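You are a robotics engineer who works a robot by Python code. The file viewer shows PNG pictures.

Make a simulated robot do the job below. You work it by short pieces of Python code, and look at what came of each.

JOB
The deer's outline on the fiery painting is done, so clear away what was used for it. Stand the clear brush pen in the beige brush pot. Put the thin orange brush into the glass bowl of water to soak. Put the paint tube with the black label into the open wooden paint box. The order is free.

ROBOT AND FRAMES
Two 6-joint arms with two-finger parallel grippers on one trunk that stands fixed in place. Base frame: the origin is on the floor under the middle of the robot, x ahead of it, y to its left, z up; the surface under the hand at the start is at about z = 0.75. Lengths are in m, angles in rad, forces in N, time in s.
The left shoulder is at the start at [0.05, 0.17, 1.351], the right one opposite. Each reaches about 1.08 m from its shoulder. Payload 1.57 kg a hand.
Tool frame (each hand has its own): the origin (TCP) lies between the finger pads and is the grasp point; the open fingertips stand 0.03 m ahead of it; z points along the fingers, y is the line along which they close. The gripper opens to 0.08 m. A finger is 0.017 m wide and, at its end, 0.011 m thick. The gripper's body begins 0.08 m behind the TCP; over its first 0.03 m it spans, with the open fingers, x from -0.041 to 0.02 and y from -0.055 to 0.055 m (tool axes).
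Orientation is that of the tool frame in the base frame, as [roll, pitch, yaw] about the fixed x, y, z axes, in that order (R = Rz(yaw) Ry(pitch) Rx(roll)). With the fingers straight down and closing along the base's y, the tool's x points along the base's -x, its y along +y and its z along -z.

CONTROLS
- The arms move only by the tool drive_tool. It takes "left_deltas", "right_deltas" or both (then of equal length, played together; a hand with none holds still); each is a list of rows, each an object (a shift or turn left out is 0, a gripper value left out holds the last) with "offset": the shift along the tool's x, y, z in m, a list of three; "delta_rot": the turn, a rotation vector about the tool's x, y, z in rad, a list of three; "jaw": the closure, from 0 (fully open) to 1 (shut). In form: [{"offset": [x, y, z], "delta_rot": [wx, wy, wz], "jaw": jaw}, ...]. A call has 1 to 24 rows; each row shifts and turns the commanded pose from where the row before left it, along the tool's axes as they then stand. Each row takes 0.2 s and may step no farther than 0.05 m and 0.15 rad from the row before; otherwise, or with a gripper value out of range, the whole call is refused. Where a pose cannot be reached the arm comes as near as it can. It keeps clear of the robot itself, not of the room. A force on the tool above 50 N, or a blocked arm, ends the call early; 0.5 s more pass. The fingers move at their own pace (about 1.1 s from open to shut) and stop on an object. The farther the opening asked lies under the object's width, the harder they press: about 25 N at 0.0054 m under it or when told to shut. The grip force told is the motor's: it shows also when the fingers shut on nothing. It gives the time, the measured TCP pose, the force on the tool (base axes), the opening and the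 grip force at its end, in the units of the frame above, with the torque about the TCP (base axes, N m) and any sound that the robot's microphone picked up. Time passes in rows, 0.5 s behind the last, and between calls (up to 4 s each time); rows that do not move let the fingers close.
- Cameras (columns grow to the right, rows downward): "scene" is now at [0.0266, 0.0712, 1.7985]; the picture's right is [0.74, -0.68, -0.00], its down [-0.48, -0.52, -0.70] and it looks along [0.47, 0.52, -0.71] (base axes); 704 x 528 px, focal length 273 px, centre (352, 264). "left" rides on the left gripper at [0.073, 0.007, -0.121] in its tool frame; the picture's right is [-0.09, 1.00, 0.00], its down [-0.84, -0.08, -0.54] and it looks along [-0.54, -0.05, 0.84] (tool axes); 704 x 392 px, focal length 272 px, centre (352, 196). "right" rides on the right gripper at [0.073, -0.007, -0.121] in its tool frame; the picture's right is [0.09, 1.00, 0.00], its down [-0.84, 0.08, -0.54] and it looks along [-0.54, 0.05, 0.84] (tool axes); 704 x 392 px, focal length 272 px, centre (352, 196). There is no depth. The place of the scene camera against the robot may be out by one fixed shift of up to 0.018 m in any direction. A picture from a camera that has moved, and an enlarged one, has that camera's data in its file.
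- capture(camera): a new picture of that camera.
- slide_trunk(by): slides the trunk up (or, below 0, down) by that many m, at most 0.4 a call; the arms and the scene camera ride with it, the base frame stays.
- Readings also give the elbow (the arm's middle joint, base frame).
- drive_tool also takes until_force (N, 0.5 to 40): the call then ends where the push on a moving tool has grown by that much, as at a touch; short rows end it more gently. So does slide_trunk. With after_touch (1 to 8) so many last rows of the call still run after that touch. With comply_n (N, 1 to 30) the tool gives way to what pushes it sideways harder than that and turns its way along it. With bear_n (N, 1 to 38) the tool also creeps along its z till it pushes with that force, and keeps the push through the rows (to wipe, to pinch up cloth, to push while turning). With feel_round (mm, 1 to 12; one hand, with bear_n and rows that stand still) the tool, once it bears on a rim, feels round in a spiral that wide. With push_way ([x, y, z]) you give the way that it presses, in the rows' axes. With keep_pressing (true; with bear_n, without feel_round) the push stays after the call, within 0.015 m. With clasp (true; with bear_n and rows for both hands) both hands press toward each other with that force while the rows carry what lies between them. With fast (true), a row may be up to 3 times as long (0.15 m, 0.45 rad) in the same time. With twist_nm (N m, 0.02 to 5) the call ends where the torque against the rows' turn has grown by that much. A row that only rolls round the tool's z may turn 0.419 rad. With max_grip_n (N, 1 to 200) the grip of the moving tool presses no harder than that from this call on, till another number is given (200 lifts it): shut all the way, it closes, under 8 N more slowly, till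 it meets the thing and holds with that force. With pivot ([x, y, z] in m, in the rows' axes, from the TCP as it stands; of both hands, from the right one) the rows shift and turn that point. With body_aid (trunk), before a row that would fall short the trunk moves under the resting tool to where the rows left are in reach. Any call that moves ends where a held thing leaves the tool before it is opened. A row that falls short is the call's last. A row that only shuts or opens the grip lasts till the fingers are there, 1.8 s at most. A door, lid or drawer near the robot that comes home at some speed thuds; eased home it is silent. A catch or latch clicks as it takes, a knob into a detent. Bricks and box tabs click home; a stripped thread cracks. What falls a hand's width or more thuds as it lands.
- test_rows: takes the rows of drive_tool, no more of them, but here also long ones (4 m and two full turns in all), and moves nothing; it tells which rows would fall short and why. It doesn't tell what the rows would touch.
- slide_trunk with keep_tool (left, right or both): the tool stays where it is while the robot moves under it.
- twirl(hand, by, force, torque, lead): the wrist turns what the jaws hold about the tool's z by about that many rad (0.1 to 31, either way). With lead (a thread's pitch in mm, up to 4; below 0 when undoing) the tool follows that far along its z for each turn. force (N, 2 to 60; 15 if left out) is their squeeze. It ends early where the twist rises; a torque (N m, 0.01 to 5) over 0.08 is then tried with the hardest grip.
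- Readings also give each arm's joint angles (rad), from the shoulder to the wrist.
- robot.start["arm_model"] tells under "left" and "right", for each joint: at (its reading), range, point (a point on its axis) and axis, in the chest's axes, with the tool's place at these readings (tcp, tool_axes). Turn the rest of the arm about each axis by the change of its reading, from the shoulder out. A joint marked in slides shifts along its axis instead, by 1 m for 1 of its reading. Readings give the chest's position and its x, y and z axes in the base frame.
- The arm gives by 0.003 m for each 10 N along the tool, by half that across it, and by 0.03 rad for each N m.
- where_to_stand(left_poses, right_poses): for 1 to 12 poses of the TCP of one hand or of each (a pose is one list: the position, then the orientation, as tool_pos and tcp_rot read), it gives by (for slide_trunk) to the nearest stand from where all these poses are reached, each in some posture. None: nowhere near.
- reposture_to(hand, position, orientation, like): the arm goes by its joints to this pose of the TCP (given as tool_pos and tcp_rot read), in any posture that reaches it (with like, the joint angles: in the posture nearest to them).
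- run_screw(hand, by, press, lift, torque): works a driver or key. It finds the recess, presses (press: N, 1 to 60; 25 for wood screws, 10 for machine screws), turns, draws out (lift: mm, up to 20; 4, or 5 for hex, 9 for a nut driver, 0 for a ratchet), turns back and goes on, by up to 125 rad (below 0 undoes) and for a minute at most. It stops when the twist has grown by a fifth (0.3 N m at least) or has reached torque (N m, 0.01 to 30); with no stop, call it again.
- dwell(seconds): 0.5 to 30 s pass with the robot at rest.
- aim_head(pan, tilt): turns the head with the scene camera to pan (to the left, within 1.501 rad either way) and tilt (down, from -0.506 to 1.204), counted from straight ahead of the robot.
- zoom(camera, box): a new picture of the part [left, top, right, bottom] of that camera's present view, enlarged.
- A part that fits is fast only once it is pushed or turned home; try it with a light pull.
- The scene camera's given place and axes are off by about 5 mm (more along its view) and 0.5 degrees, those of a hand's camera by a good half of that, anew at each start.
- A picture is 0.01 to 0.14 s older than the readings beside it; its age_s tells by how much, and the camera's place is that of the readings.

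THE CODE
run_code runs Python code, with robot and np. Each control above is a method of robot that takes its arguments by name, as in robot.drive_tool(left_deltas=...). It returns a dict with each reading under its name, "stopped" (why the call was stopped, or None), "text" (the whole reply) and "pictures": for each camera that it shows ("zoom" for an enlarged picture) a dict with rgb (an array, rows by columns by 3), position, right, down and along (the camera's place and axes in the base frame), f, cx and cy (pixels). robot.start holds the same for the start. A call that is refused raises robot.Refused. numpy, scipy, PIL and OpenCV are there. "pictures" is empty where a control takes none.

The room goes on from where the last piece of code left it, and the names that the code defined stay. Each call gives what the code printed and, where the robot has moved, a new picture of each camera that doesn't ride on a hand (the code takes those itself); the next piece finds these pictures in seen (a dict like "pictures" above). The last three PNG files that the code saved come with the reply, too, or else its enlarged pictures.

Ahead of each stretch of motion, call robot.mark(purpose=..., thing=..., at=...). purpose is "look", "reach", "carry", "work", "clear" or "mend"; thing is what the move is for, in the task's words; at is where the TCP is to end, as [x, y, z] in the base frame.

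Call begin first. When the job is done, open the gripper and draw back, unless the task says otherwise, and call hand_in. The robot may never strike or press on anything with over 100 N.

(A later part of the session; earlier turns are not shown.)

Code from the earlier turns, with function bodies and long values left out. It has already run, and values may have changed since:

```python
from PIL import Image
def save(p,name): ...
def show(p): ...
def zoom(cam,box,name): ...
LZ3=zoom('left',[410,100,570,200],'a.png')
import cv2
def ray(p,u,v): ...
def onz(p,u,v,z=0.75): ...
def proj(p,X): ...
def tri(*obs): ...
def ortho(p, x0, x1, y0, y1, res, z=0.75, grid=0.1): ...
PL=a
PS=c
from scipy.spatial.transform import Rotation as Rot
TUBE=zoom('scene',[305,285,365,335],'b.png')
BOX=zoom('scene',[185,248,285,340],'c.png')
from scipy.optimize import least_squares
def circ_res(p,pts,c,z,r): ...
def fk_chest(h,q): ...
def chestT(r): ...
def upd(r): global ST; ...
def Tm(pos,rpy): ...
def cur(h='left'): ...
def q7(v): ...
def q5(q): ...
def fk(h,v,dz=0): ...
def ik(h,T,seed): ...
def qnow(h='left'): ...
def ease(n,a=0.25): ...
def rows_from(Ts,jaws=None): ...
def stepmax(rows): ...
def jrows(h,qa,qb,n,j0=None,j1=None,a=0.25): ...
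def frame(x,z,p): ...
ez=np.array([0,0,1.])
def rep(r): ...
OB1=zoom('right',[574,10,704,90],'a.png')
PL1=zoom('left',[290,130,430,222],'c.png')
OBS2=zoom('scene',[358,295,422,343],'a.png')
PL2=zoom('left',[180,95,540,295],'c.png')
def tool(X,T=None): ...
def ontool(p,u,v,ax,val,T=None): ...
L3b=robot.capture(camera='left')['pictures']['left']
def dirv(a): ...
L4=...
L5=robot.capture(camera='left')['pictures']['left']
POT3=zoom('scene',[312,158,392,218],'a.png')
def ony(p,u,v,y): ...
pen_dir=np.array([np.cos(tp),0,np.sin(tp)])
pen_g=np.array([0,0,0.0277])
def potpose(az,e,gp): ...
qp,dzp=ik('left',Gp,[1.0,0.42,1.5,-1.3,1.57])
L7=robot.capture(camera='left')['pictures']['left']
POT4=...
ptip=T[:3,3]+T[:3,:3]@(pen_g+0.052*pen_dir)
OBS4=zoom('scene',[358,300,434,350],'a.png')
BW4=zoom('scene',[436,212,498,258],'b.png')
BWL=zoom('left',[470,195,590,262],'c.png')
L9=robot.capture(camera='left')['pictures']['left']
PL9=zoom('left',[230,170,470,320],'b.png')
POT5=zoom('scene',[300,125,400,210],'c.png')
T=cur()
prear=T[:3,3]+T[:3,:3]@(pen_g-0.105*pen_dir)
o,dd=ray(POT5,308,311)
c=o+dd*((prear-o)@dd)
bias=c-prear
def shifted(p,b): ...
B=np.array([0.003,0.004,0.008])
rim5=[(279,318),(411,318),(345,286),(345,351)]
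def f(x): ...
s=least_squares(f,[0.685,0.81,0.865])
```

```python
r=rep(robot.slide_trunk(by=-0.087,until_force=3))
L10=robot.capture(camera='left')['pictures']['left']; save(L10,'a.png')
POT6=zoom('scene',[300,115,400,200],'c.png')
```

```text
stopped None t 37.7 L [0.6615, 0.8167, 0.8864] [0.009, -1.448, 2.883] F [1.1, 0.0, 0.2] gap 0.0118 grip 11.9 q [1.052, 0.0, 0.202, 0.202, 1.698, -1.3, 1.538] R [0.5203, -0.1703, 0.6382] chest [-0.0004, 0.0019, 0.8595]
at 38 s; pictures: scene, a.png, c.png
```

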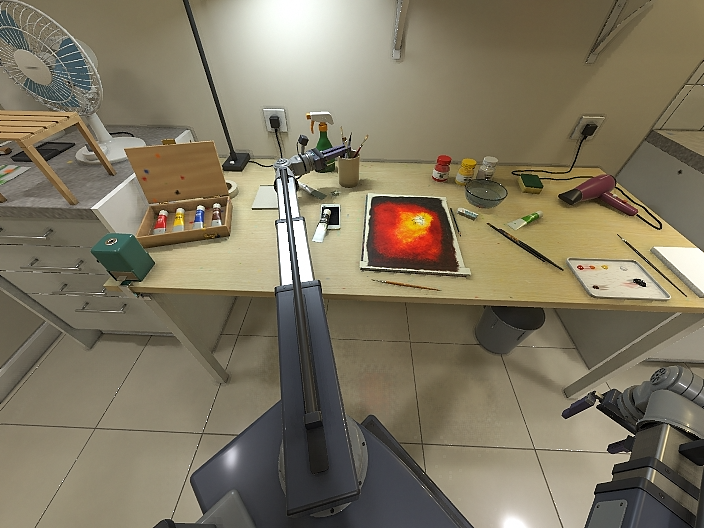

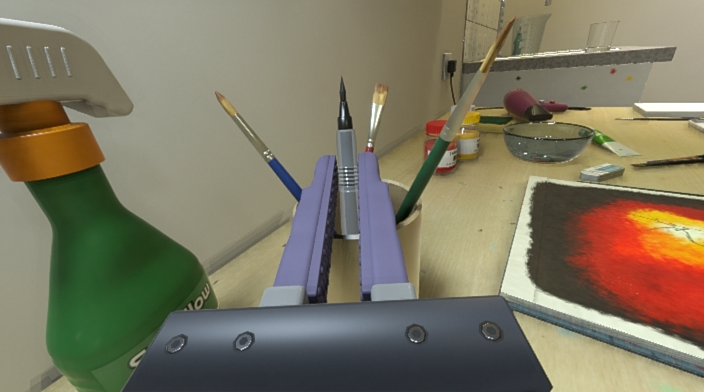

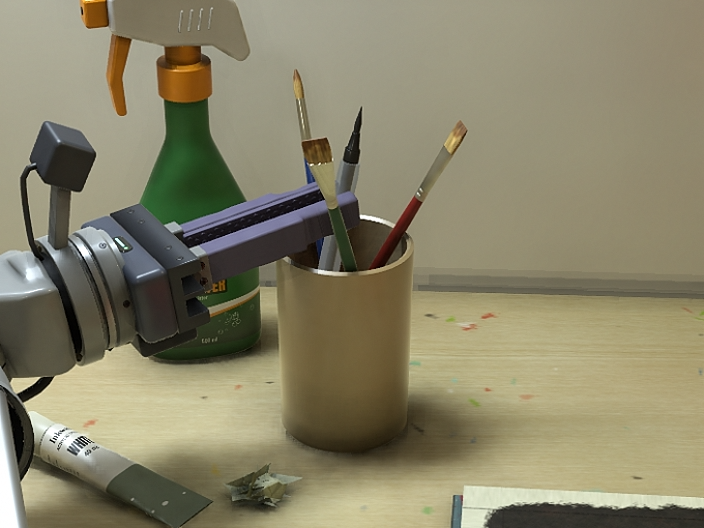

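```python
robot.mark(purpose='clear',thing='clear brush pen',at=(cur()[:3,3]+0.18*ez).tolist())
r=rep(robot.drive_tool(left_deltas=[{'jaw':0.70}]))
L11=robot.capture(camera='left')['pictures']['left']; save(L11,'a.png')
POT7=zoom('scene',[300,115,400,200],'c.png')
TUBE7=zoom('scene',[300,195,360,250],'b.png')
```

```text
stopped None t 38.5 L [0.6606, 0.8149, 0.8852] [0.02, -1.447, 2.877] F [-0.2, 0.4, 0.3] gap 0.024 grip 0.0 q [1.051, 0.0, 0.202, 0.202, 1.7, -1.3, 1.538] R [0.5203, -0.1703, 0.6377] chest [-0.0004, 0.0019, 0.8591]
   left joints allow a turn about the tool's z of: [4.538, -1.396]
at 39 s; pictures: scene, a.png, c.png, b.png
```

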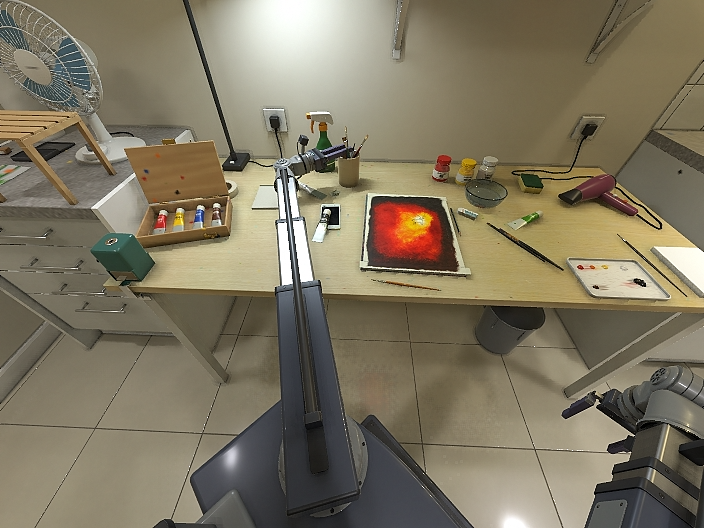

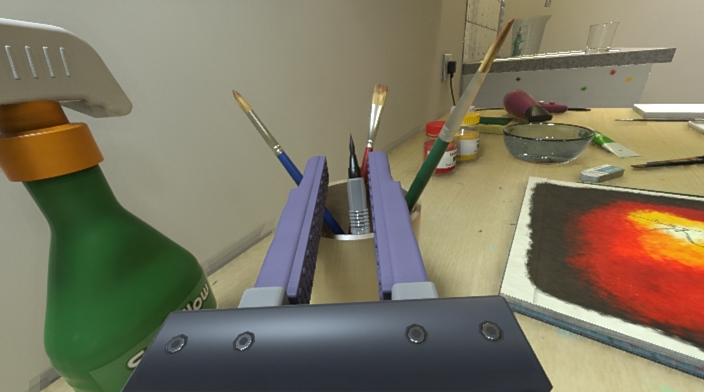

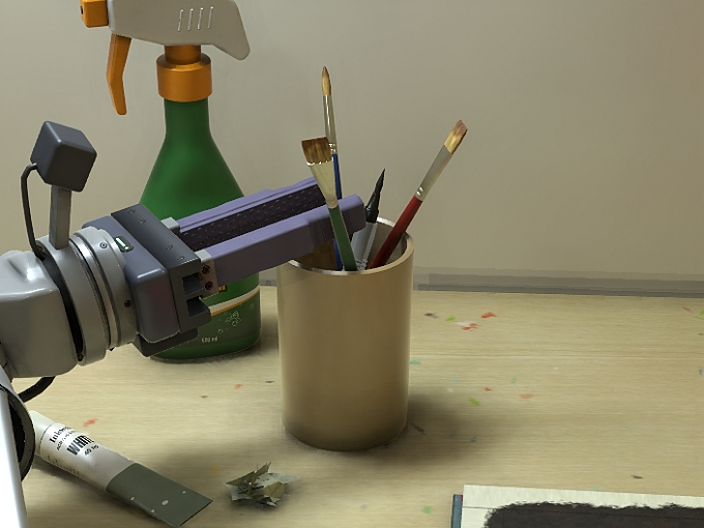

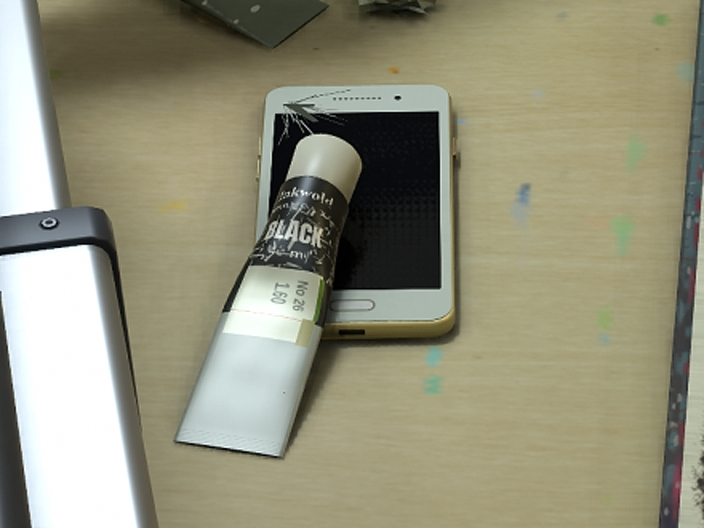

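```python
BOX7=zoom('scene',[112,135,252,255],'a.png')
def sc(p): return shifted(p,B)
for nm,o in dict(crimpL=((TUBE,218,433),(TUBE7,175,441)),crimpR=((TUBE,302,449),(TUBE7,285,458)),labL=((TUBE,254,332),(TUBE7,223,332)),labR=((TUBE,321,345),(TUBE7,308,346)),capline=((TUBE,327,192),(TUBE7,316,178)),A_black=((TUBE,307,243),(TUBE7,294,234)),captop=((TUBE,335,152),(TUBE7,331,136)),phonecam=((TUBE,387,73),(TUBE7,397,98)),scrBR=((TUBE,424,281),(TUBE7,441,288)),speck=((TUBE,418,345),(TUBE7,434,357))).items():
    print(nm,tri(*[(sc(p),u,v) for p,u,v in o]))
```

```text
crimpL (array([0.36763819, 0.63215593, 0.74117847]), [0.0019, 0.0019])
crimpR (array([0.38927326, 0.6028155 , 0.73997721]), [0.0023, 0.0023])
labL (array([0.40539467, 0.65401492, 0.75316711]), [0.0018, 0.0018])
labR (array([0.42260585, 0.63042394, 0.75186988]), [0.0018, 0.0018])
capline (array([0.46513075, 0.67612092, 0.7751289 ]), [0.0015, 0.0015])
A_black (array([0.44573092, 0.66585054, 0.76677038]), [0.0022, 0.0022])
captop (array([0.4798655 , 0.68683192, 0.78003055]), [0.0022, 0.0022])
phonecam (array([0.53875249, 0.72282522, 0.75180418]), [0.0019, 0.0019])
scrBR (array([0.47658972, 0.62578409, 0.75065786]), [0.0019, 0.0019])
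speck (array([0.45692471, 0.60723802, 0.74233842]), [0.0021, 0.0021])
at 39 s; pictures: a.png
```

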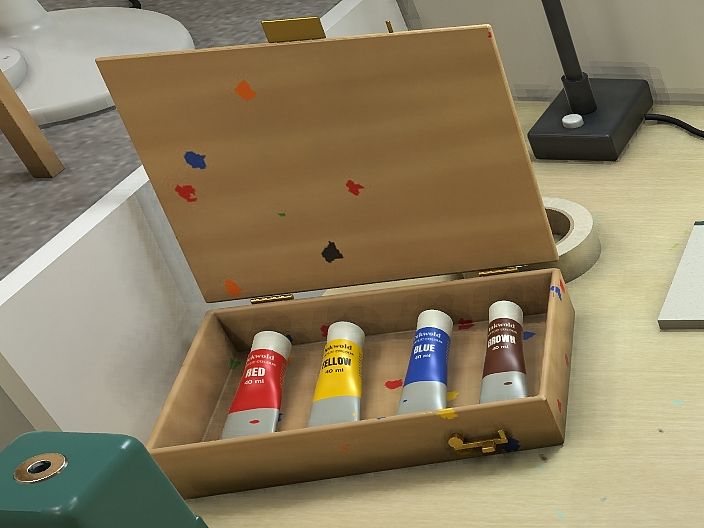

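```python
bx={}
for nm,o in dict(BL=((BOX,184,284),(BOX7,206,310)),BR=((BOX,506,224),(BOX7,560,268)),FR=((BOX,516,392),(BOX7,545,400)),FL=((BOX,160,465),(BOX7,148,450)),FRbot=((BOX,522,424),(BOX7,564,444)),lidL=((BOX,108,91),(BOX7,96,59)),lidR=((BOX,455,36),(BOX7,490,25)),redspot=((BOX,358,352),(BOX7,393,385)),ycap=((BOX,311,291),(BOX7,347,323)),bcap=((BOX,392,276),(BOX7,435,311)),rcap=((BOX,244,303),(BOX7,273,333)),brcap=((BOX,457,264),(BOX7,507,302)),ylab=((BOX,310,376),(BOX7,337,398)),blab=((BOX,390,358),(BOX7,425,383)),speck=((BOX,505,440),(BOX7,544,457))).items():
    X,e_=tri(*o); bx[nm]=X; print(nm,np.round(X,4),e_)
print(np.linalg.norm(bx['BL']-bx['BR']),np.linalg.norm(bx['FR']-bx['BR']))
for nm,o in dict(crimpL=((TUBE,218,433),(TUBE7,175,441)),crimpR=((TUBE,302,449),(TUBE7,285,458)),A_black=((TUBE,307,243),(TUBE7,294,234)),captop=((TUBE,335,152),(TUBE7,331,136)),speck=((TUBE,418,345),(TUBE7,434,357))).items():
    print(nm,tri(*o))
Image.fromarray(ortho(BOX,-0.08,0.32,0.8,1.25,0.0006,z=0.765,grid=0.05)).save('a.png')
```

```text
BL [0.0529 1.0868 0.8021] [0.0001, 0.0001]
BR [0.2749 0.9728 0.797 ] [0.001, 0.001]
FR [0.1957 0.825  0.7927] [0.0014, 0.0014]
FL [-0.024   0.9373  0.8013] [0.0016, 0.0016]
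FRbot [0.1934 0.8245 0.7537] [0.0013, 0.0013]
lidL [0.0783 1.135  0.9671] [0.0006, 0.0006]
lidR [0.2992 1.0155 0.9656] [0.0007, 0.0007]
redspot [0.1291 0.9687 0.7594] [0.0002, 0.0002]
ycap [0.1264 1.0259 0.787 ] [0.0009, 0.0009]
bcap [0.1814 0.9944 0.7884] [0.001, 0.001]
rcap [0.0814 1.052  0.7858] [0.0005, 0.0005]
brcap [0.2268 0.9702 0.7879] [0.0016, 0.0016]
ylab [0.0908 0.9644 0.7693] [0.0008, 0.0008]
blab [0.1445 0.936  0.7713] [0.0008, 0.0008]
speck [0.1766 0.821  0.7533] [0.0013, 0.0013]
0.2496372475379316 0.16773513146826463
crimpL (array([0.37063819, 0.63615593, 0.74917847]), [0.0019, 0.0019])
crimpR (array([0.39227326, 0.6068155 , 0.74797721]), [0.0023, 0.0023])
A_black (array([0.44873092, 0.66985054, 0.77477038]), [0.0022, 0.0022])
captop (array([0.4828655 , 0.69083192, 0.78803055]), [0.0022, 0.0022])
speck (array([0.45992471, 0.61123802, 0.75033842]), [0.0021, 0.0021])
at 39 s; pictures: a.png
```

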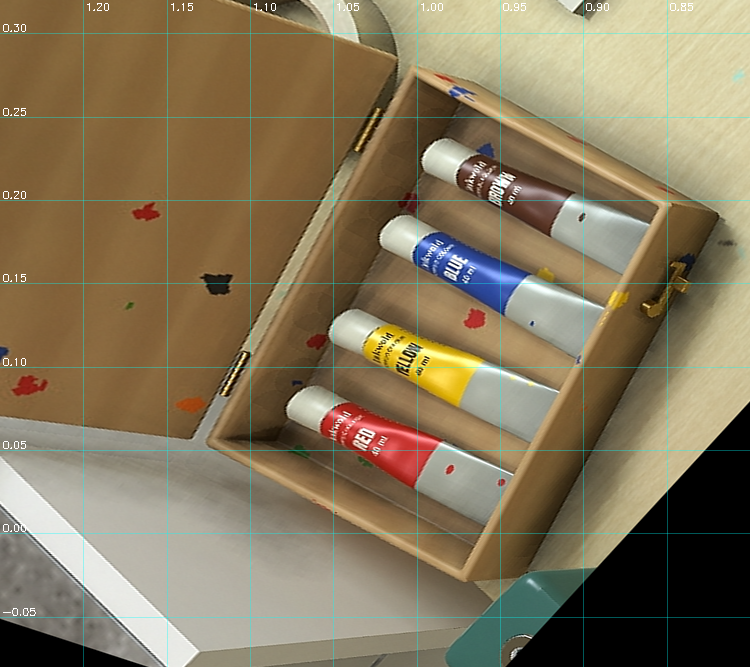

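```python
crimp=np.array([0.380,0.618,0.751]); capend=np.array([0.481,0.686,0.777])
td=capend-crimp; taz=np.arctan2(td[1],td[0]); print(np.degrees(taz),np.linalg.norm(td))
tg=crimp+td*0.62
Gt=frame(-dirv(taz),-ez,[tg[0],tg[1],0.792])
qt,dzt=ik('left',Gt,[0.9,0.23,0,-1.57,-0.3]); print(qt,dzt,tg)
obst=[np.array([0.625,0.762,0.955]),np.array([0.686,0.807,0.87]),np.array([0.66,0.97,0.99])]
for k in np.linspace(0,1,11):
    T=fk('left',qp+(qt-qp)*k,0.21); ft=T[:3,3]+0.03*T[:3,2]
    print(round(k,1),np.round(ft,3),[round(float(np.linalg.norm(ft-o)),3) for o in obst])
```

```text
33.951094328345285 0.1245030120117582
[ 8.92017506e-01  2.27887199e-01 -9.06493827e-04 -1.57063187e+00
 -2.99459509e-01] 0.15239062370197384 [0.44262 0.66016 0.76712]
0.0 [0.691 0.81  1.1  ] [0.166, 0.23, 0.197]
0.1 [0.691 0.777 1.059] [0.124, 0.192, 0.207]
0.2 [0.685 0.748 1.018] [0.088, 0.159, 0.225]
0.3 [0.671 0.723 0.978] [0.065, 0.138, 0.247]
0.4 [0.652 0.703 0.94 ] [0.067, 0.131, 0.272]
0.5 [0.626 0.686 0.906] [0.09, 0.139, 0.298]
0.6 [0.596 0.674 0.876] [0.122, 0.161, 0.323]
0.7 [0.561 0.666 0.852] [0.155, 0.189, 0.348]
0.8 [0.523 0.662 0.834] [0.187, 0.221, 0.372]
0.9 [0.483 0.66  0.823] [0.219, 0.255, 0.394]
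1.0 [0.443 0.66  0.82 ] [0.249, 0.289, 0.415]
at 39 s; pictures: none, as the robot has not moved
```

```python
def handpts(T,gap=0.045):
    P=[[x,y,z] for x in (-0.01,0.01) for y in (-gap/2-0.015,0,gap/2+0.015) for z in np.linspace(-0.08,0.03,6)]
    P+=[[x,y,z] for x in (-0.045,0,0.045) for y in (-0.057,0,0.057) for z in (-0.08,-0.11,-0.16)]
    P+=[[0.095,y,z] for y in (-0.02,0.03) for z in (-0.11,-0.15)]
    return np.array(P)@T[:3,:3].T+T[:3,3]
n=20; s=ease(n,0.3); s2=1-(1-s)**1.8
Q=[qp+(qt-qp)*np.array([a,b,a,a,a]) for a,b in zip(s,s2)]
print([round(float(min(np.linalg.norm(handpts(fk('left',q,0.22))-o,axis=1).min() for o in obst)),3) for q in Q])
LR=rows_from([fk('left',q) for q in Q],0.70+(0.40-0.70)*s); print(stepmax(LR))
tr=robot.test_rows(left_deltas=LR)['text']; print(tr)
if 'every row' in tr:
    r=rep(robot.slide_trunk(by=0.22))
    robot.mark(purpose='reach',thing='paint tube with the black label',at=Gt[:3,3].tolist())
    r=rep(robot.drive_tool(left_deltas=LR))
    L12=robot.capture(camera='left')['pictures']['left']; save(L12,'a.png')
    POT8=zoom('scene',[312,172,392,232],'c.png')
```

```text
[0.11, 0.107, 0.1, 0.092, 0.085, 0.077, 0.066, 0.061, 0.061, 0.067, 0.078, 0.083, 0.091, 0.103, 0.116, 0.13, 0.143, 0.154, 0.162, 0.164, 0.165]
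(np.float64(0.03215147987568659), np.float64(0.17899658370312707))
every row is in reach
stopped None t 41.7 L [0.6608, 0.8171, 1.1055] [0.02, -1.447, 2.874] F [-0.7, -0.3, 0.7] gap 0.024 grip 0.1 q [1.052, 0.0, 0.202, 0.202, 1.698, -1.3, 1.538] R [0.5191, -0.1695, 0.859] chest [0.0006, 0.0016, 1.0796]
Traceback (most recent call last):
  File "code34", line 15, in <module>
    r=rep(robot.drive_tool(left_deltas=LR))
          ~~~~~~~~~~~~~~~~^^^^^^^^^^^^^^^^
Refused: row 5 steps farther than a row can; nothing moved
at 42 s; pictures: scene
```

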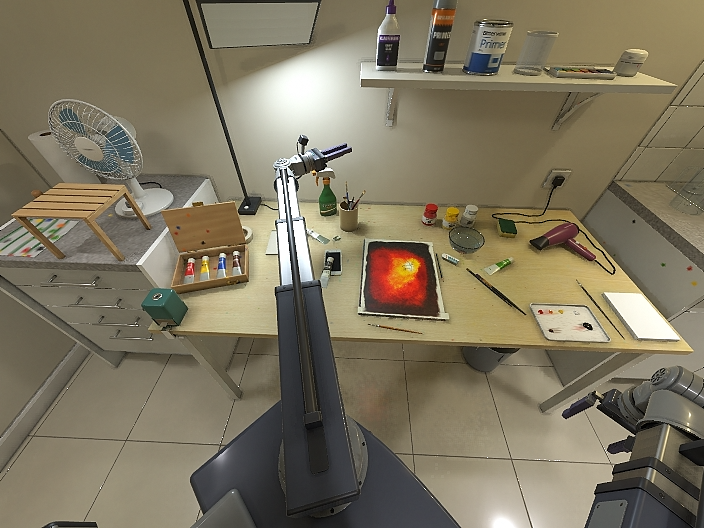

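```python
n=24; s=ease(n,0.25); s2=1-(1-s)**1.8
Q=[qp+(qt-qp)*np.array([a,b,a,a,a]) for a,b in zip(s,s2)]
LR=rows_from([fk('left',q) for q in Q],0.70+(0.40-0.70)*s); print(stepmax(LR))
def go(LR,**kw):
    a,b=stepmax([x for x in LR if 'delta_rot' in x and 'offset' in x]); assert a<=0.05 and b<=0.15,(a,b)
    tr=robot.test_rows(left_deltas=LR)['text']; assert 'every row' in tr,tr
    return rep(robot.drive_tool(left_deltas=LR,**kw))
r=go(LR)
L12=robot.capture(camera='left')['pictures']['left']; save(L12,'a.png')
POT8=zoom('scene',[312,172,392,232],'c.png')
```

```text
code35:2: RuntimeWarning: invalid value encountered in power
  n=24; s=ease(n,0.25); s2=1-(1-s)**1.8
numpy/linalg/_linalg.py:2431: RuntimeWarning: invalid value encountered in det
  r = _umath_linalg.det(a, signature=signature)
Traceback (most recent call last):
  File "code35", line 4, in <module>
    LR=rows_from([fk('left',q) for q in Q],0.70+(0.40-0.70)*s); print(stepmax(LR))
  File "code10", line 25, in rows_from
    r={'offset':D[:3,3].tolist(),'delta_rot':Rot.from_matrix(D[:3,:3]).as_rotvec().tolist()}
                                             ~~~~~~~~~~~~~~~^^^^^^^^^^
numpy.linalg.LinAlgError: SVD did not converge
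at 42 s; pictures: none, as the robot has not moved
```

```python
n=24; s=np.clip(ease(n,0.25),0,1); s2=1-(1-s)**1.8
Q=[qp+(qt-qp)*np.array([a,b,a,a,a]) for a,b in zip(s,s2)]
LR=rows_from([fk('left',q) for q in Q],0.70+(0.40-0.70)*s); print(stepmax(LR))
def go(LR,**kw):
    a,b=stepmax([x for x in LR if 'delta_rot' in x and 'offset' in x]); assert a<=0.05 and b<=0.15,(a,b)
    tr=robot.test_rows(left_deltas=LR)['text']; assert 'every row' in tr,tr
    return rep(robot.drive_tool(left_deltas=LR,**kw))
r=go(LR)
L12=robot.capture(camera='left')['pictures']['left']; save(L12,'a.png')
POT8=zoom('scene',[312,172,392,232],'c.png')
```

```text
(np.float64(0.026350356022760247), np.float64(0.14299631661249085))
stopped None t 48.3 L [0.4415, 0.6584, 0.8598] [-3.139, 0.005, -2.55] F [0.2, -0.1, 1.0] gap 0.0482 grip 0.0 q [0.895, 0.0, 0.113, 0.113, 0.003, -1.569, -0.304] R [0.519, -0.1697, 0.859] chest [0.0005, 0.0012, 1.0796]
   left joints allow a turn about the tool's z of: [2.618, -3.316]
at 48 s; pictures: scene, a.png, c.png
```

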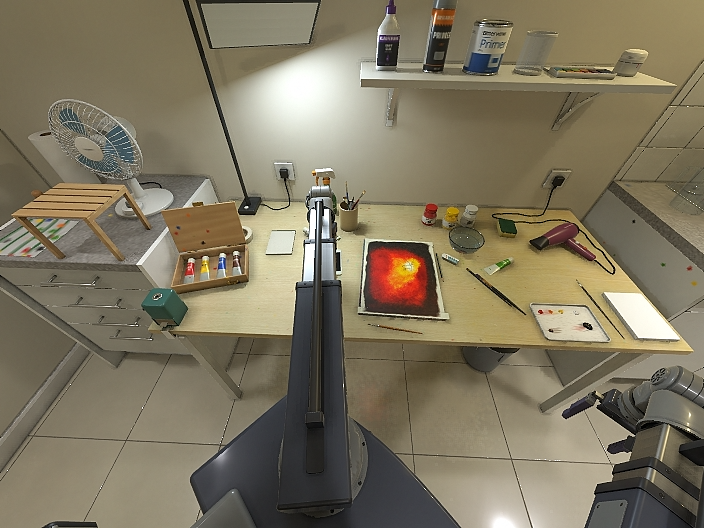

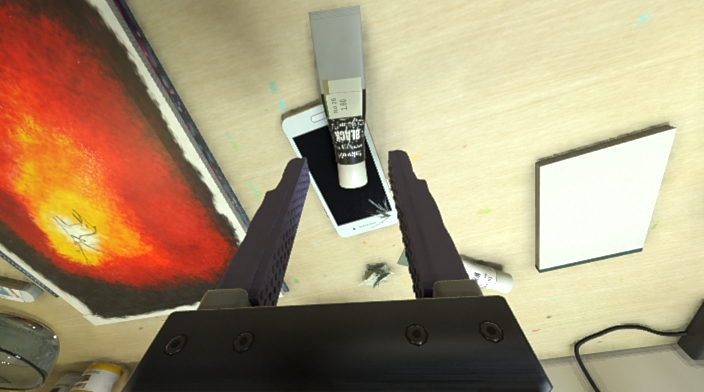

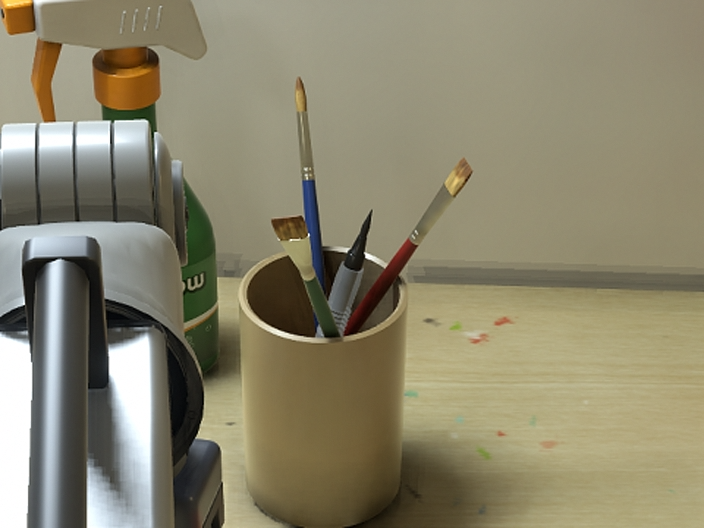

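```python
TL=zoom('left',[170,0,530,200],'a.png')
for nm,(u,v,z) in dict(crL=(309,13,0.751),crR=(359,6,0.751),labL=(321,82,0.761),labR=(364,78,0.761),wL=(328,120,0.767),wR=(365,117,0.767),shL=(336,160,0.773),shR=(366,157,0.773),capL=(339,180,0.777),capR=(368,178,0.777)).items():
    X=onz(L12,u,v,z); print(nm,np.round(X,4),np.round(tool(X),4))
print(tri((L12,346,135),(TUBE,307,243),(TUBE7,294,234)))
print(tri((L12,309,13),(TUBE,302,449),(TUBE7,285,458)))
```

```text
crL [0.3894 0.5947 0.751 ] [ 0.0793 -0.0235  0.1085]
crR [0.3691 0.6234 0.751 ] [0.0801 0.0116 0.1084]
labL [0.4243 0.6214 0.761 ] [ 0.0354 -0.0208  0.0987]
labR [0.4062 0.6485 0.761 ] [0.0353 0.0117 0.0986]
wL [0.4459 0.6383 0.767 ] [ 0.0081 -0.0189  0.0928]
wR [0.4297 0.6627 0.767 ] [0.0078 0.0104 0.0927]
shL [0.4711 0.6585 0.773 ] [-0.0242 -0.0162  0.087 ]
shR [0.4567 0.6791 0.773 ] [-0.0237  0.0089  0.0869]
capL [0.4849 0.6686 0.777 ] [-0.0413 -0.0155  0.083 ]
capR [0.4712 0.6894 0.777 ] [-0.0415  0.0093  0.083 ]
(array([0.44064375, 0.65594257, 0.79011313]), [0.0033, 0.0055, 0.0031])
(array([0.38745129, 0.59775045, 0.75965982]), [0.0024, 0.0043, 0.0025])
at 48 s; pictures: a.png
```

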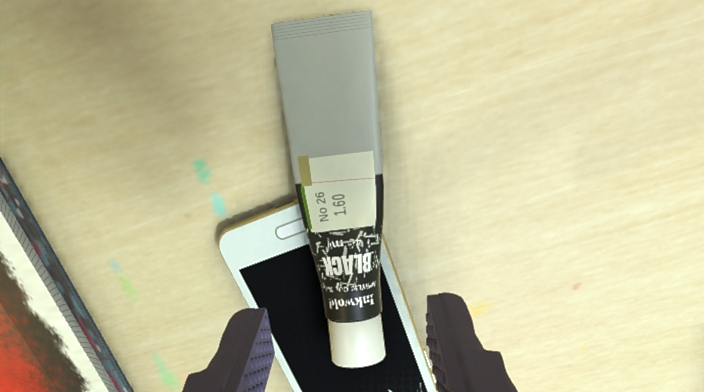

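```python
r=rep(robot.slide_trunk(by=-0.067,until_force=3))
L13=robot.capture(camera='left')['pictures']['left']; save(L13,'a.png')
TL2=zoom('left',[170,20,530,240],'b.png')
```

```text
stopped None t 53.1 L [0.4401, 0.6593, 0.7911] [-3.139, 0.005, -2.55] F [0.5, 0.3, 0.8] gap 0.0482 grip 0.1 q [0.897, 0.0, 0.113, 0.113, 0.003, -1.569, -0.305] R [0.5186, -0.1707, 0.7921] chest [-0.0004, 0.0009, 1.0123]
at 53 s; pictures: scene, a.png, b.png
```

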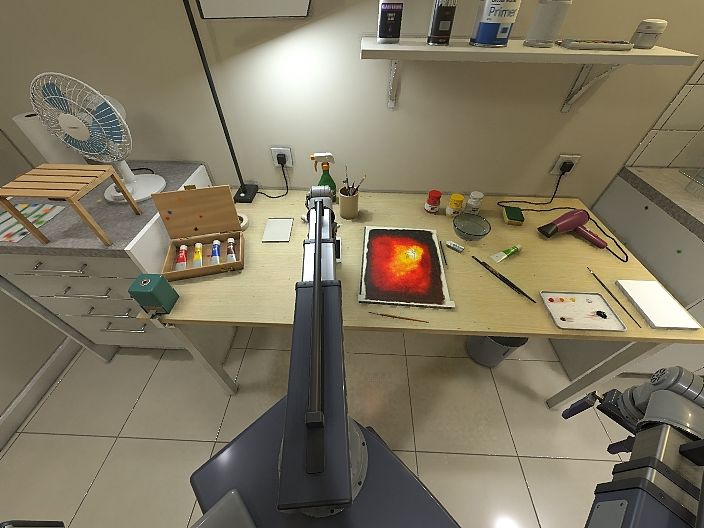

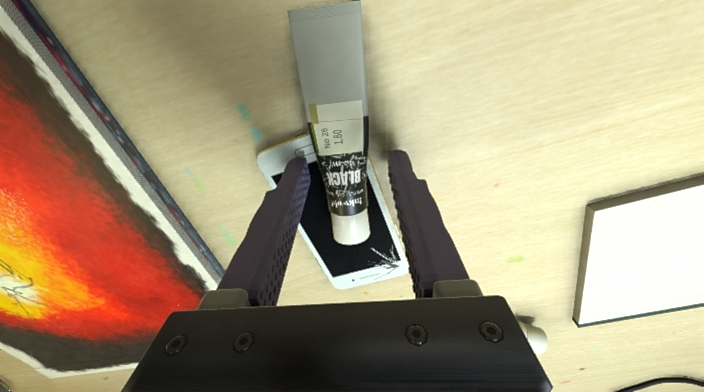

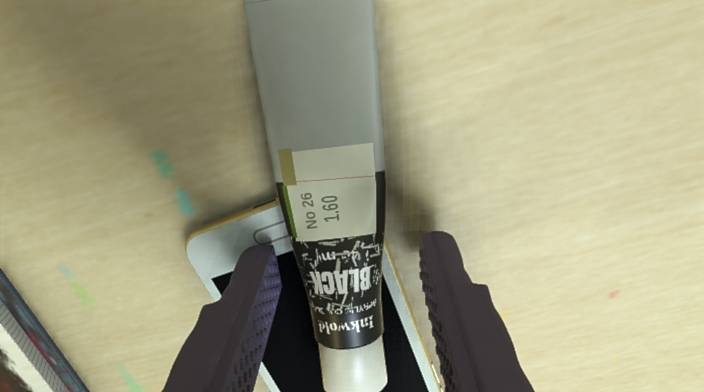

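```python
r=rep(robot.drive_tool(left_deltas=[{'jaw':1.0}],max_grip_n=9))
L14=robot.capture(camera='left')['pictures']['left']; save(L14,'a.png')
print(tri((L12,346,135),(L13,344,179)), tri((L12,273,88),(L13,242,110)))
```

```text
stopped None t 55.2 L [0.4404, 0.659, 0.7912] [3.141, -0.001, -2.551] F [-0.1, -0.5, 0.2] gap 0.0304 grip 8.1 q [0.894, 0.0, 0.113, 0.113, -0.002, -1.571, -0.302] R [0.5186, -0.1707, 0.7922] chest [-0.0004, 0.0008, 1.0124]
   left joints allow a turn about the tool's z of: [2.618, -3.316]
(array([0.44404315, 0.65494599, 0.78309151]), [0.001, 0.001]) (array([0.44960792, 0.58838991, 0.74751006]), [0.0007, 0.0007])
at 55 s; pictures: scene, a.png
```

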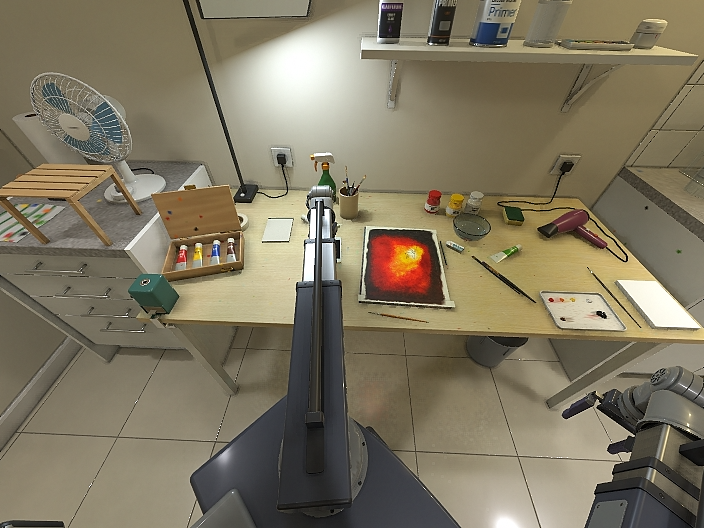

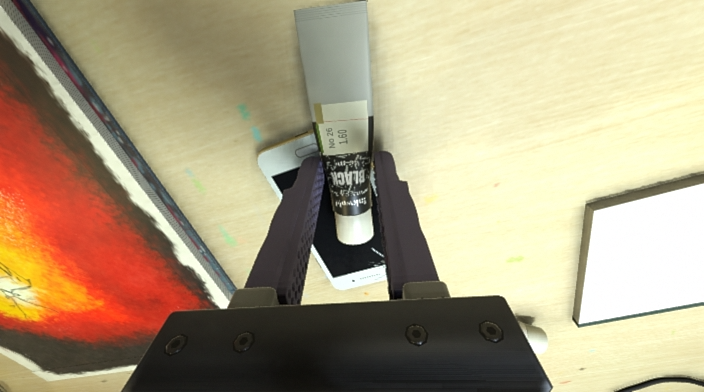

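```python
baz=np.radians(61.5)
Gb=frame(-dirv(baz),-ez,[0.131,0.961,0.81])
qb,dzb=ik('left',Gb,[1.45,0.4,0,-1.57,-0.3]); print(qb,dzb)
robot.mark(purpose='carry',thing='paint tube with the black label',at=Gb[:3,3].tolist())
r=rep(robot.slide_trunk(by=0.085))
L15=robot.capture(camera='left')['pictures']['left']; save(L15,'b.png')
assert r['left_finger_gap']>0.02
LR=jrows('left',qt,qb,16,a=0.35)
r=go(LR)
L16=robot.capture(camera='left')['pictures']['left']; save(L16,'a.png')
```

```text
[ 1.46674991e+00  3.94999202e-01 -7.27375828e-04 -1.57057433e+00
 -3.93372637e-01] 0.01707495274410227
stopped None t 56.8 L [0.4419, 0.6595, 0.876] [3.141, -0.001, -2.551] F [1.0, 0.7, -0.4] gap 0.0304 grip 7.1 q [0.895, 0.0, 0.113, 0.113, -0.002, -1.573, -0.304] R [0.5195, -0.17, 0.8768] chest [0.0002, 0.0001, 1.097]
stopped None t 60.5 L [0.1291, 0.9622, 0.8767] [-3.141, 0.004, -2.07] F [0.1, -1.1, -0.4] gap 0.0304 grip 7.1 q [1.471, 0.0, 0.197, 0.197, 0.002, -1.569, -0.4] R [0.52, -0.1695, 0.8781] chest [-0.0003, 0.0005, 1.0975]
   left joints allow a turn about the tool's z of: [2.618, -3.316]
at 60 s; pictures: scene, b.png, a.png
```

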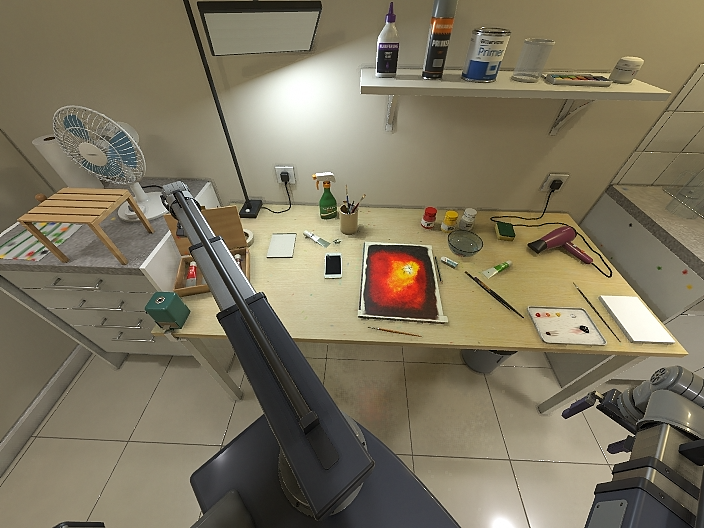

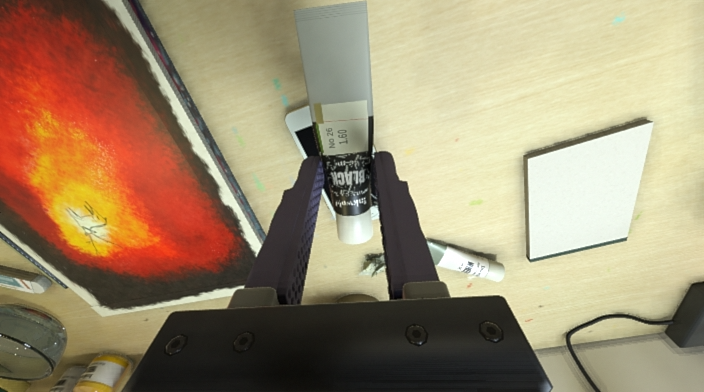

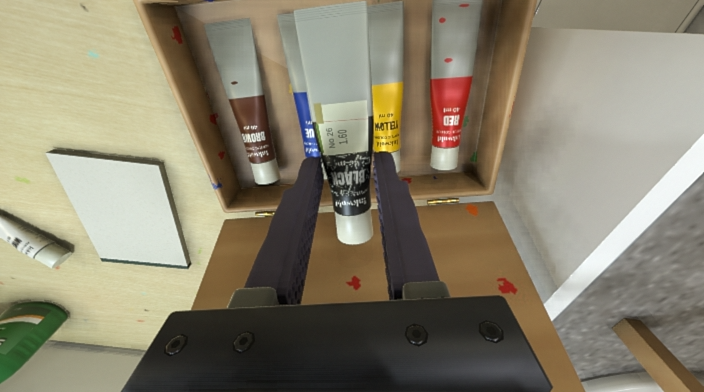

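```python
for nm,(u,v,z) in dict(blueOutCrimp=(277,14,0.758),blueOutLab=(292,93,0.765),blueOutSh=(305,156,0.769),yelOutCrimp=(403,1,0.758),yelOutLab=(403,82,0.765),yelOutSh=(400,151,0.769),redcap=(444,169,0.77),browncap=(266,184,0.77),backL=(225,209,0.795),backR=(493,192,0.795),frontL=(147,4,0.795),heldcrL=(295,10,0.836),heldcrR=(366,1,0.836),heldcap=(355,240,0.862)).items():
    X=onz(L16,u,v,z); print(nm,np.round(X,4),np.round(tool(X),4))
```

```text
blueOutCrimp [0.1316 0.8646 0.758 ] [ 0.0849 -0.0488  0.1184]
blueOutLab [0.1567 0.9126 0.765 ] [ 0.0308 -0.0479  0.1116]
blueOutSh [0.1818 0.961  0.769 ] [-0.0237 -0.0468  0.1078]
yelOutCrimp [0.0514 0.9092 0.758 ] [0.0842 0.0429 0.1183]
yelOutLab [0.0774 0.9557 0.765 ] [0.0309 0.0423 0.1116]
yelOutSh [0.1075 1.0049 0.769 ] [-0.0268  0.0395  0.1078]
redcap [0.0819 1.0434 0.77  ] [-0.0483  0.0803  0.1068]
browncap [0.2315 0.9626 0.77  ] [-0.0489 -0.0896  0.1069]
backL [0.2653 0.9541 0.795 ] [-0.0578 -0.1235  0.082 ]
backR [0.0561 1.0724 0.795 ] [-0.0615  0.1169  0.0819]
frontL [0.1871 0.8219 0.795 ] [ 0.0957 -0.1181  0.0814]
heldcrL [0.109  0.8794 0.836 ] [ 0.0825 -0.0219  0.0404]
heldcrR [0.0781 0.8958 0.836 ] [0.0829 0.013  0.0404]
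heldcap [0.1546 1.0011 0.862 ] [-0.0463 -0.0038  0.0149]
at 60 s; pictures: none, as the robot has not moved
```

```python
r=rep(robot.slide_trunk(by=-0.068,until_force=2.5))
L17=robot.capture(camera='left')['pictures']['left']; save(L17,'a.png')
```

```text
stopped the force on the tool changed by as much as was asked; the commanded pose is now the measured one t 65.5 L [0.1303, 0.9627, 0.8075] [-3.141, 0.004, -2.07] F [0.0, 0.1, -0.3] gap 0.0304 grip 7.5 q [1.47, 0.0, 0.197, 0.197, 0.002, -1.569, -0.4] R [0.5188, -0.1686, 0.81] chest [-0.0006, 0.001, 1.0295]
   stopped: the force on the tool changed by as much as was asked; the commanded pose is now the measured one
at 65 s; pictures: scene, a.png
```

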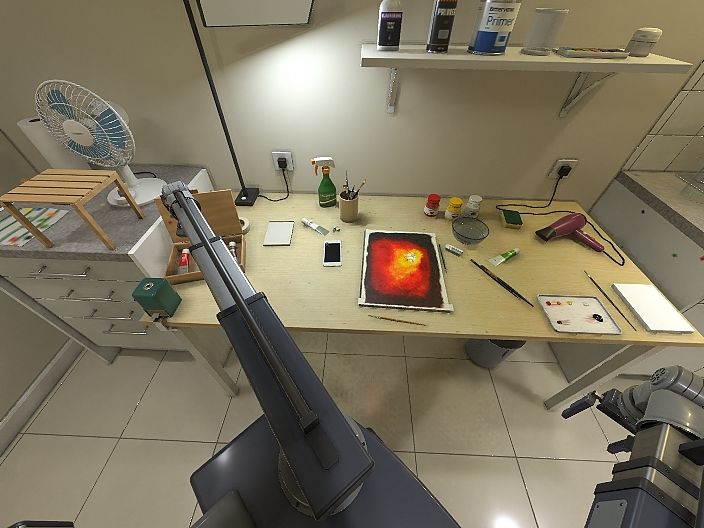

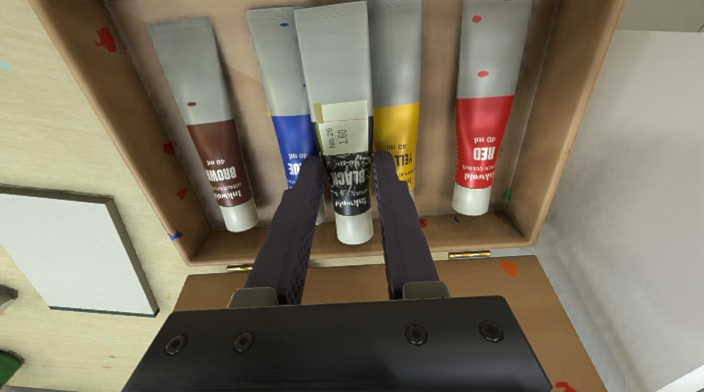

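```python
robot.mark(purpose='clear',thing='paint tube with the black label',at=(cur()[:3,3]+0.07*ez).tolist())
r=rep(robot.drive_tool(left_deltas=[{'jaw':0.53}]))
L18=robot.capture(camera='left')['pictures']['left']; save(L18,'a.png')
# orange brush and bowl, from pictures already taken
print('band',tri((OB1,460,190),(OBS2,414,293),(OBS4,343,271)))
print('ferrule',tri((OB1,637,98),(OBS2,240,269),(OBS4,200,250)))
print('end',tri((OB1,135,346),(OBS4,626,324)))
for nm,(u,v) in dict(tip=(87,231),bris=(118,236),fer=(200,250),band=(343,271),end=(626,324)).items(): print(nm,np.round(onz(OBS4,u,v,0.754),4))
for nm,(u,v) in dict(fer=(637,98),band=(460,190),end=(135,346)).items(): print(nm,np.round(onz(OB1,u,v,0.754),4))
print('painting edge',onz(OBS4,6,143,0.75),onz(OBS4,700,194,0.75),'desk edge',onz(OBS4,2,360,0.75),onz(OBS4,700,388,0.75))
rimL=[(114,148),(250,82),(400,103),(500,150),(556,218),(520,265),(400,286),(250,262),(140,205)]
rimL3=[(463,200),(420,110),(330,88),(220,135),(300,366),(410,305)]
rimS=[(157,228),(290,135),(420,152),(520,215),(569,295),(520,372),(420,391),(280,361),(180,290)]
def f(x): return circ_res(BWL,rimL,x[:2],x[2],x[3])+circ_res(LZ3,rimL3,x[:2],x[2],x[3])
s=least_squares(f,[0.95,0.4,0.81,0.07]);print('bowl hand',s.x,np.round(s.fun,4))
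def f(x): return circ_res(BW4,rimS,x[:2],s.x[2],x[2])
s2=least_squares(f,[0.95,0.4,0.07]);print('bowl scene',s2.x,np.round(s2.fun,4))
```

```text
stopped None t 66.2 L [0.1295, 0.9622, 0.81] [-3.141, 0.002, -2.07] F [0.1, 0.1, 1.0] gap 0.0373 grip 0.0 q [1.471, 0.0, 0.197, 0.197, 0.002, -1.571, -0.4] R [0.5188, -0.1686, 0.81] chest [-0.0006, 0.001, 1.0295]
   left joints allow a turn about the tool's z of: [2.618, -3.316]
band (array([0.44421416, 0.32373187, 0.74834089]), [0.007, 0.0036, 0.0034])
ferrule (array([0.41415086, 0.36324765, 0.74764999]), [0.0068, 0.0034, 0.0034])
end (array([0.49992453, 0.24457239, 0.74415779]), [0.0054, 0.0054])
tip [0.3906 0.3953 0.754 ]
bris [0.3972 0.3865 0.754 ]
fer [0.414  0.3634 0.754 ]
band [0.4441 0.3244 0.754 ]
end [0.499 0.246 0.754]
fer [0.4106 0.3488 0.754 ]
band [0.44   0.3106 0.754 ]
end [0.4953 0.2311 0.754 ]
painting edge [0.39710847 0.44284225 0.75      ] [0.56318525 0.26079263 0.75      ] desk edge [0.33598811 0.3805937  0.75      ] [0.50000434 0.21563096 0.75      ]
bowl hand [0.95246573 0.38271081 0.79974301 0.07125762] [-0.0039 -0.0018  0.001   0.0005  0.0022  0.0015  0.0013  0.0018  0.0003
  0.0005 -0.0012 -0.002  -0.0038  0.0026  0.0009]
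bowl scene [0.96336761 0.39159272 0.07200911] [-0.0011  0.0003  0.002  -0.0019 -0.0006  0.0007  0.0004  0.0002 -0.    ]
at 66 s; pictures: scene, a.png
```

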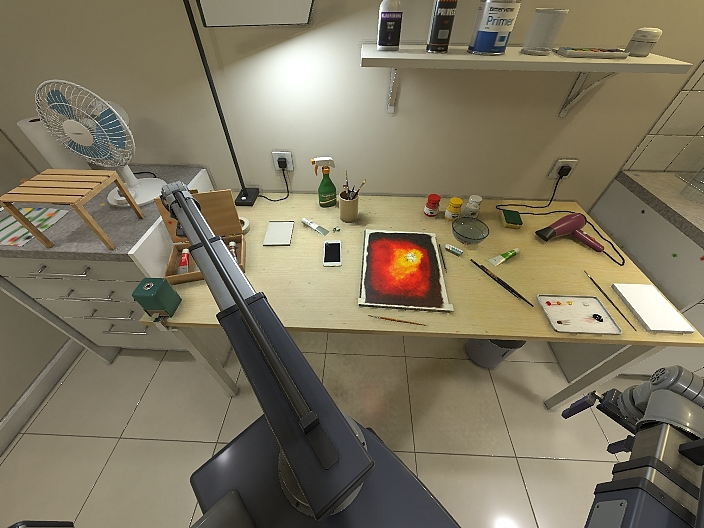

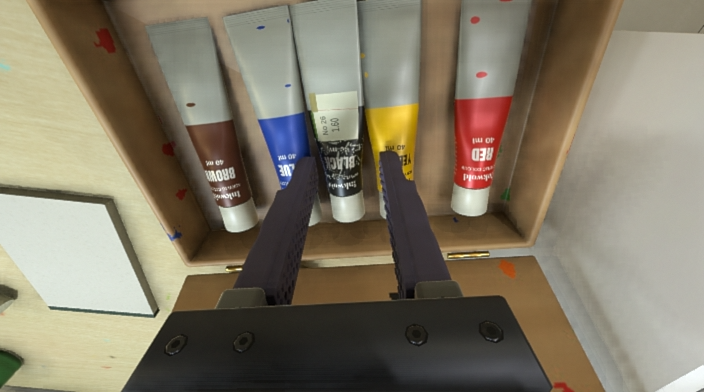

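```python
def crop(p,box,k):
    im=Image.fromarray(np.asarray(p['rgb']).astype(np.uint8)).crop(box); im=im.resize((im.width*k,im.height*k),Image.BICUBIC)
    q=dict(p); q['rgb']=np.array(im); q['f']=p['f']*k; q['cx']=(p['cx']-box[0])*k; q['cy']=(p['cy']-box[1])*k; return q
def drawc(p,circs):
    im=np.ascontiguousarray(np.asarray(p['rgb']).astype(np.uint8).copy())
    for c,z,rr,col in circs:
        a=np.linspace(0,2*np.pi,60); uv=proj(p,np.c_[c[0]+rr*np.cos(a),c[1]+rr*np.sin(a),np.full(60,z)])
        for u,v in uv: cv2.circle(im,(int(round(u)),int(round(v))),1,col,-1)
    return Image.fromarray(im)
C7=crop(L7,(0,210,220,392),3); C10=crop(L10,(490,105,607,175),6)
circs=[((0.9525,0.3827),0.80,0.0713,(255,0,0)),((0.9525,0.3827),0.78,0.06,(0,255,255)),((0.9525,0.3827),0.755,0.03,(255,255,0))]
drawc(C7,circs).save('a.png'); drawc(C10,circs).save('b.png'); drawc(BWL,circs).save('c.png')
```

```text
at 66 s; pictures: a.png, b.png, c.png
```

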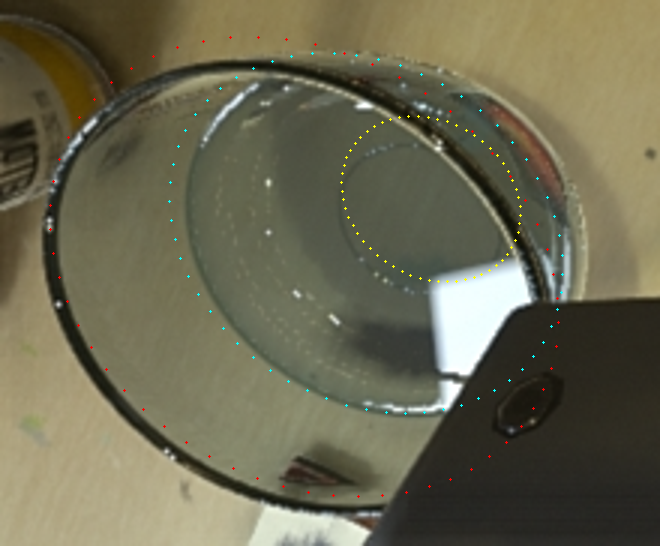

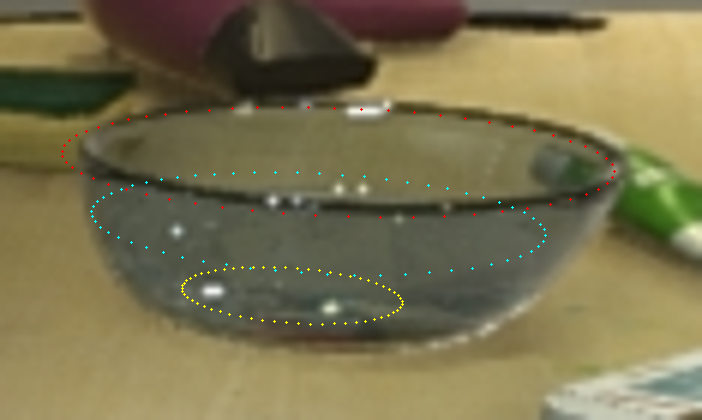

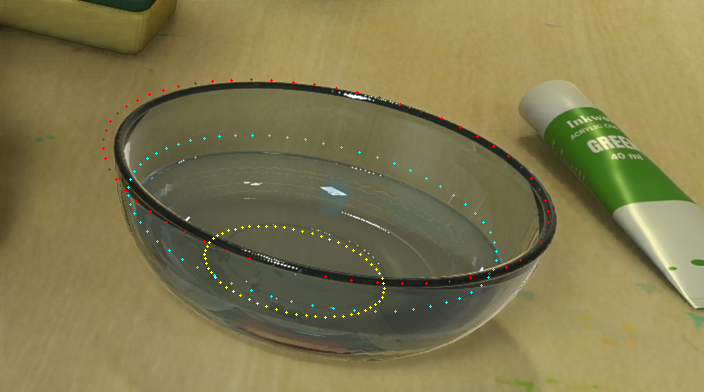

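```python
def corr(p,x):
    Rm=np.array([p['right'],p['down'],p['along']]).T
    R2=Rm@Rot.from_rotvec(x[3:6]).as_matrix()
    q=dict(p); q['position']=np.array(p['position'])+Rm@x[:3]; q['right'],q['down'],q['along']=R2.T; return q
rim7=[(50,230),(80,135),(160,80),(250,66),(350,90),(440,142),(510,225),(542,290),(370,510),(270,502),(170,456),(100,385),(62,305)]
rim10=[(86,150),(150,122),(245,108),(365,106),(500,120),(590,145),(622,170),(560,200),(447,208),(300,203),(170,187)]
rimB=[(120,148),(160,101),(250,85),(400,105),(500,152),(551,218),(520,261),(400,283),(250,256),(145,200)]
rimZ=[(459,200),(415,110),(330,93),(215,141),(300,363),(440,268)]
wat7=[(188,200),(205,140),(215,285),(280,360),(400,412)]
watB=[(144,182),(185,157),(260,152),(360,168),(450,210),(500,258)]
flo7=[(338,205),(372,152),(360,255),(405,288)]
floZ=[(211,210),(250,153),(300,153),(323,180),(300,232),(250,248)]
specks=[[(PL1,375,19),(PL2,365,7),(L3b,367,76),(L4,575,70),(L5,629,54)],[(PL,454,80),(PL1,348,363),(PL2,338,368),(L7,419,227)],[(L12,273,88),(L13,242,110)]]
def F(x):
    c=x[6:8]; res=list(x[:3]/0.003*0.001)+list(x[3:6]/0.006*0.001)
    for p,pts_ in ((C7,rim7),(BWL,rimB),(LZ3,rimZ)): res+=circ_res(corr(p,x),pts_,c,x[8],x[9])
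    res+=list(0.4*np.array(circ_res(corr(C10,x),rim10,c,x[8],x[9])))
    for p,pts_ in ((C7,wat7),(BWL,watB)): res+=circ_res(corr(p,x),pts_,c,x[10],x[11])
    for p,pts_ in ((C7,flo7),(LZ3,floZ)): res+=circ_res(corr(p,x),pts_,c,x[12],x[13])
    for sp in specks:
        X=np.array([onz(corr(p,x),u,v,x[14])[:2] for p,u,v in sp]); res+=list((X-X.mean(0)).ravel())
    res.append((x[14]-0.75)*0.5)
    return res
x0=np.r_[np.zeros(6),0.9525,0.383,0.80,0.07,0.78,0.06,0.755,0.03,0.75]
sol=least_squares(F,x0); XC=sol.x; print(np.round(XC,4),np.round(np.std(sol.fun),4))
c=XC[6:8]; circs=[(c,XC[8],XC[9],(255,0,0)),(c,XC[10],XC[11],(0,255,255)),(c,XC[12],XC[13],(255,255,0))]
drawc(corr(C7,XC),circs).save('a.png'); drawc(corr(C10,XC),circs).save('b.png'); drawc(corr(BWL,XC),circs).save('c.png')
```

```text
[ 2.200e-03 -1.700e-03 -1.300e-03 -3.000e-04 -2.400e-03 -5.100e-03
  9.486e-01  3.816e-01  8.051e-01  6.880e-02  7.770e-01  6.020e-02
  7.612e-01  2.710e-02  7.505e-01] 0.0008
at 66 s; pictures: a.png, b.png, c.png
```

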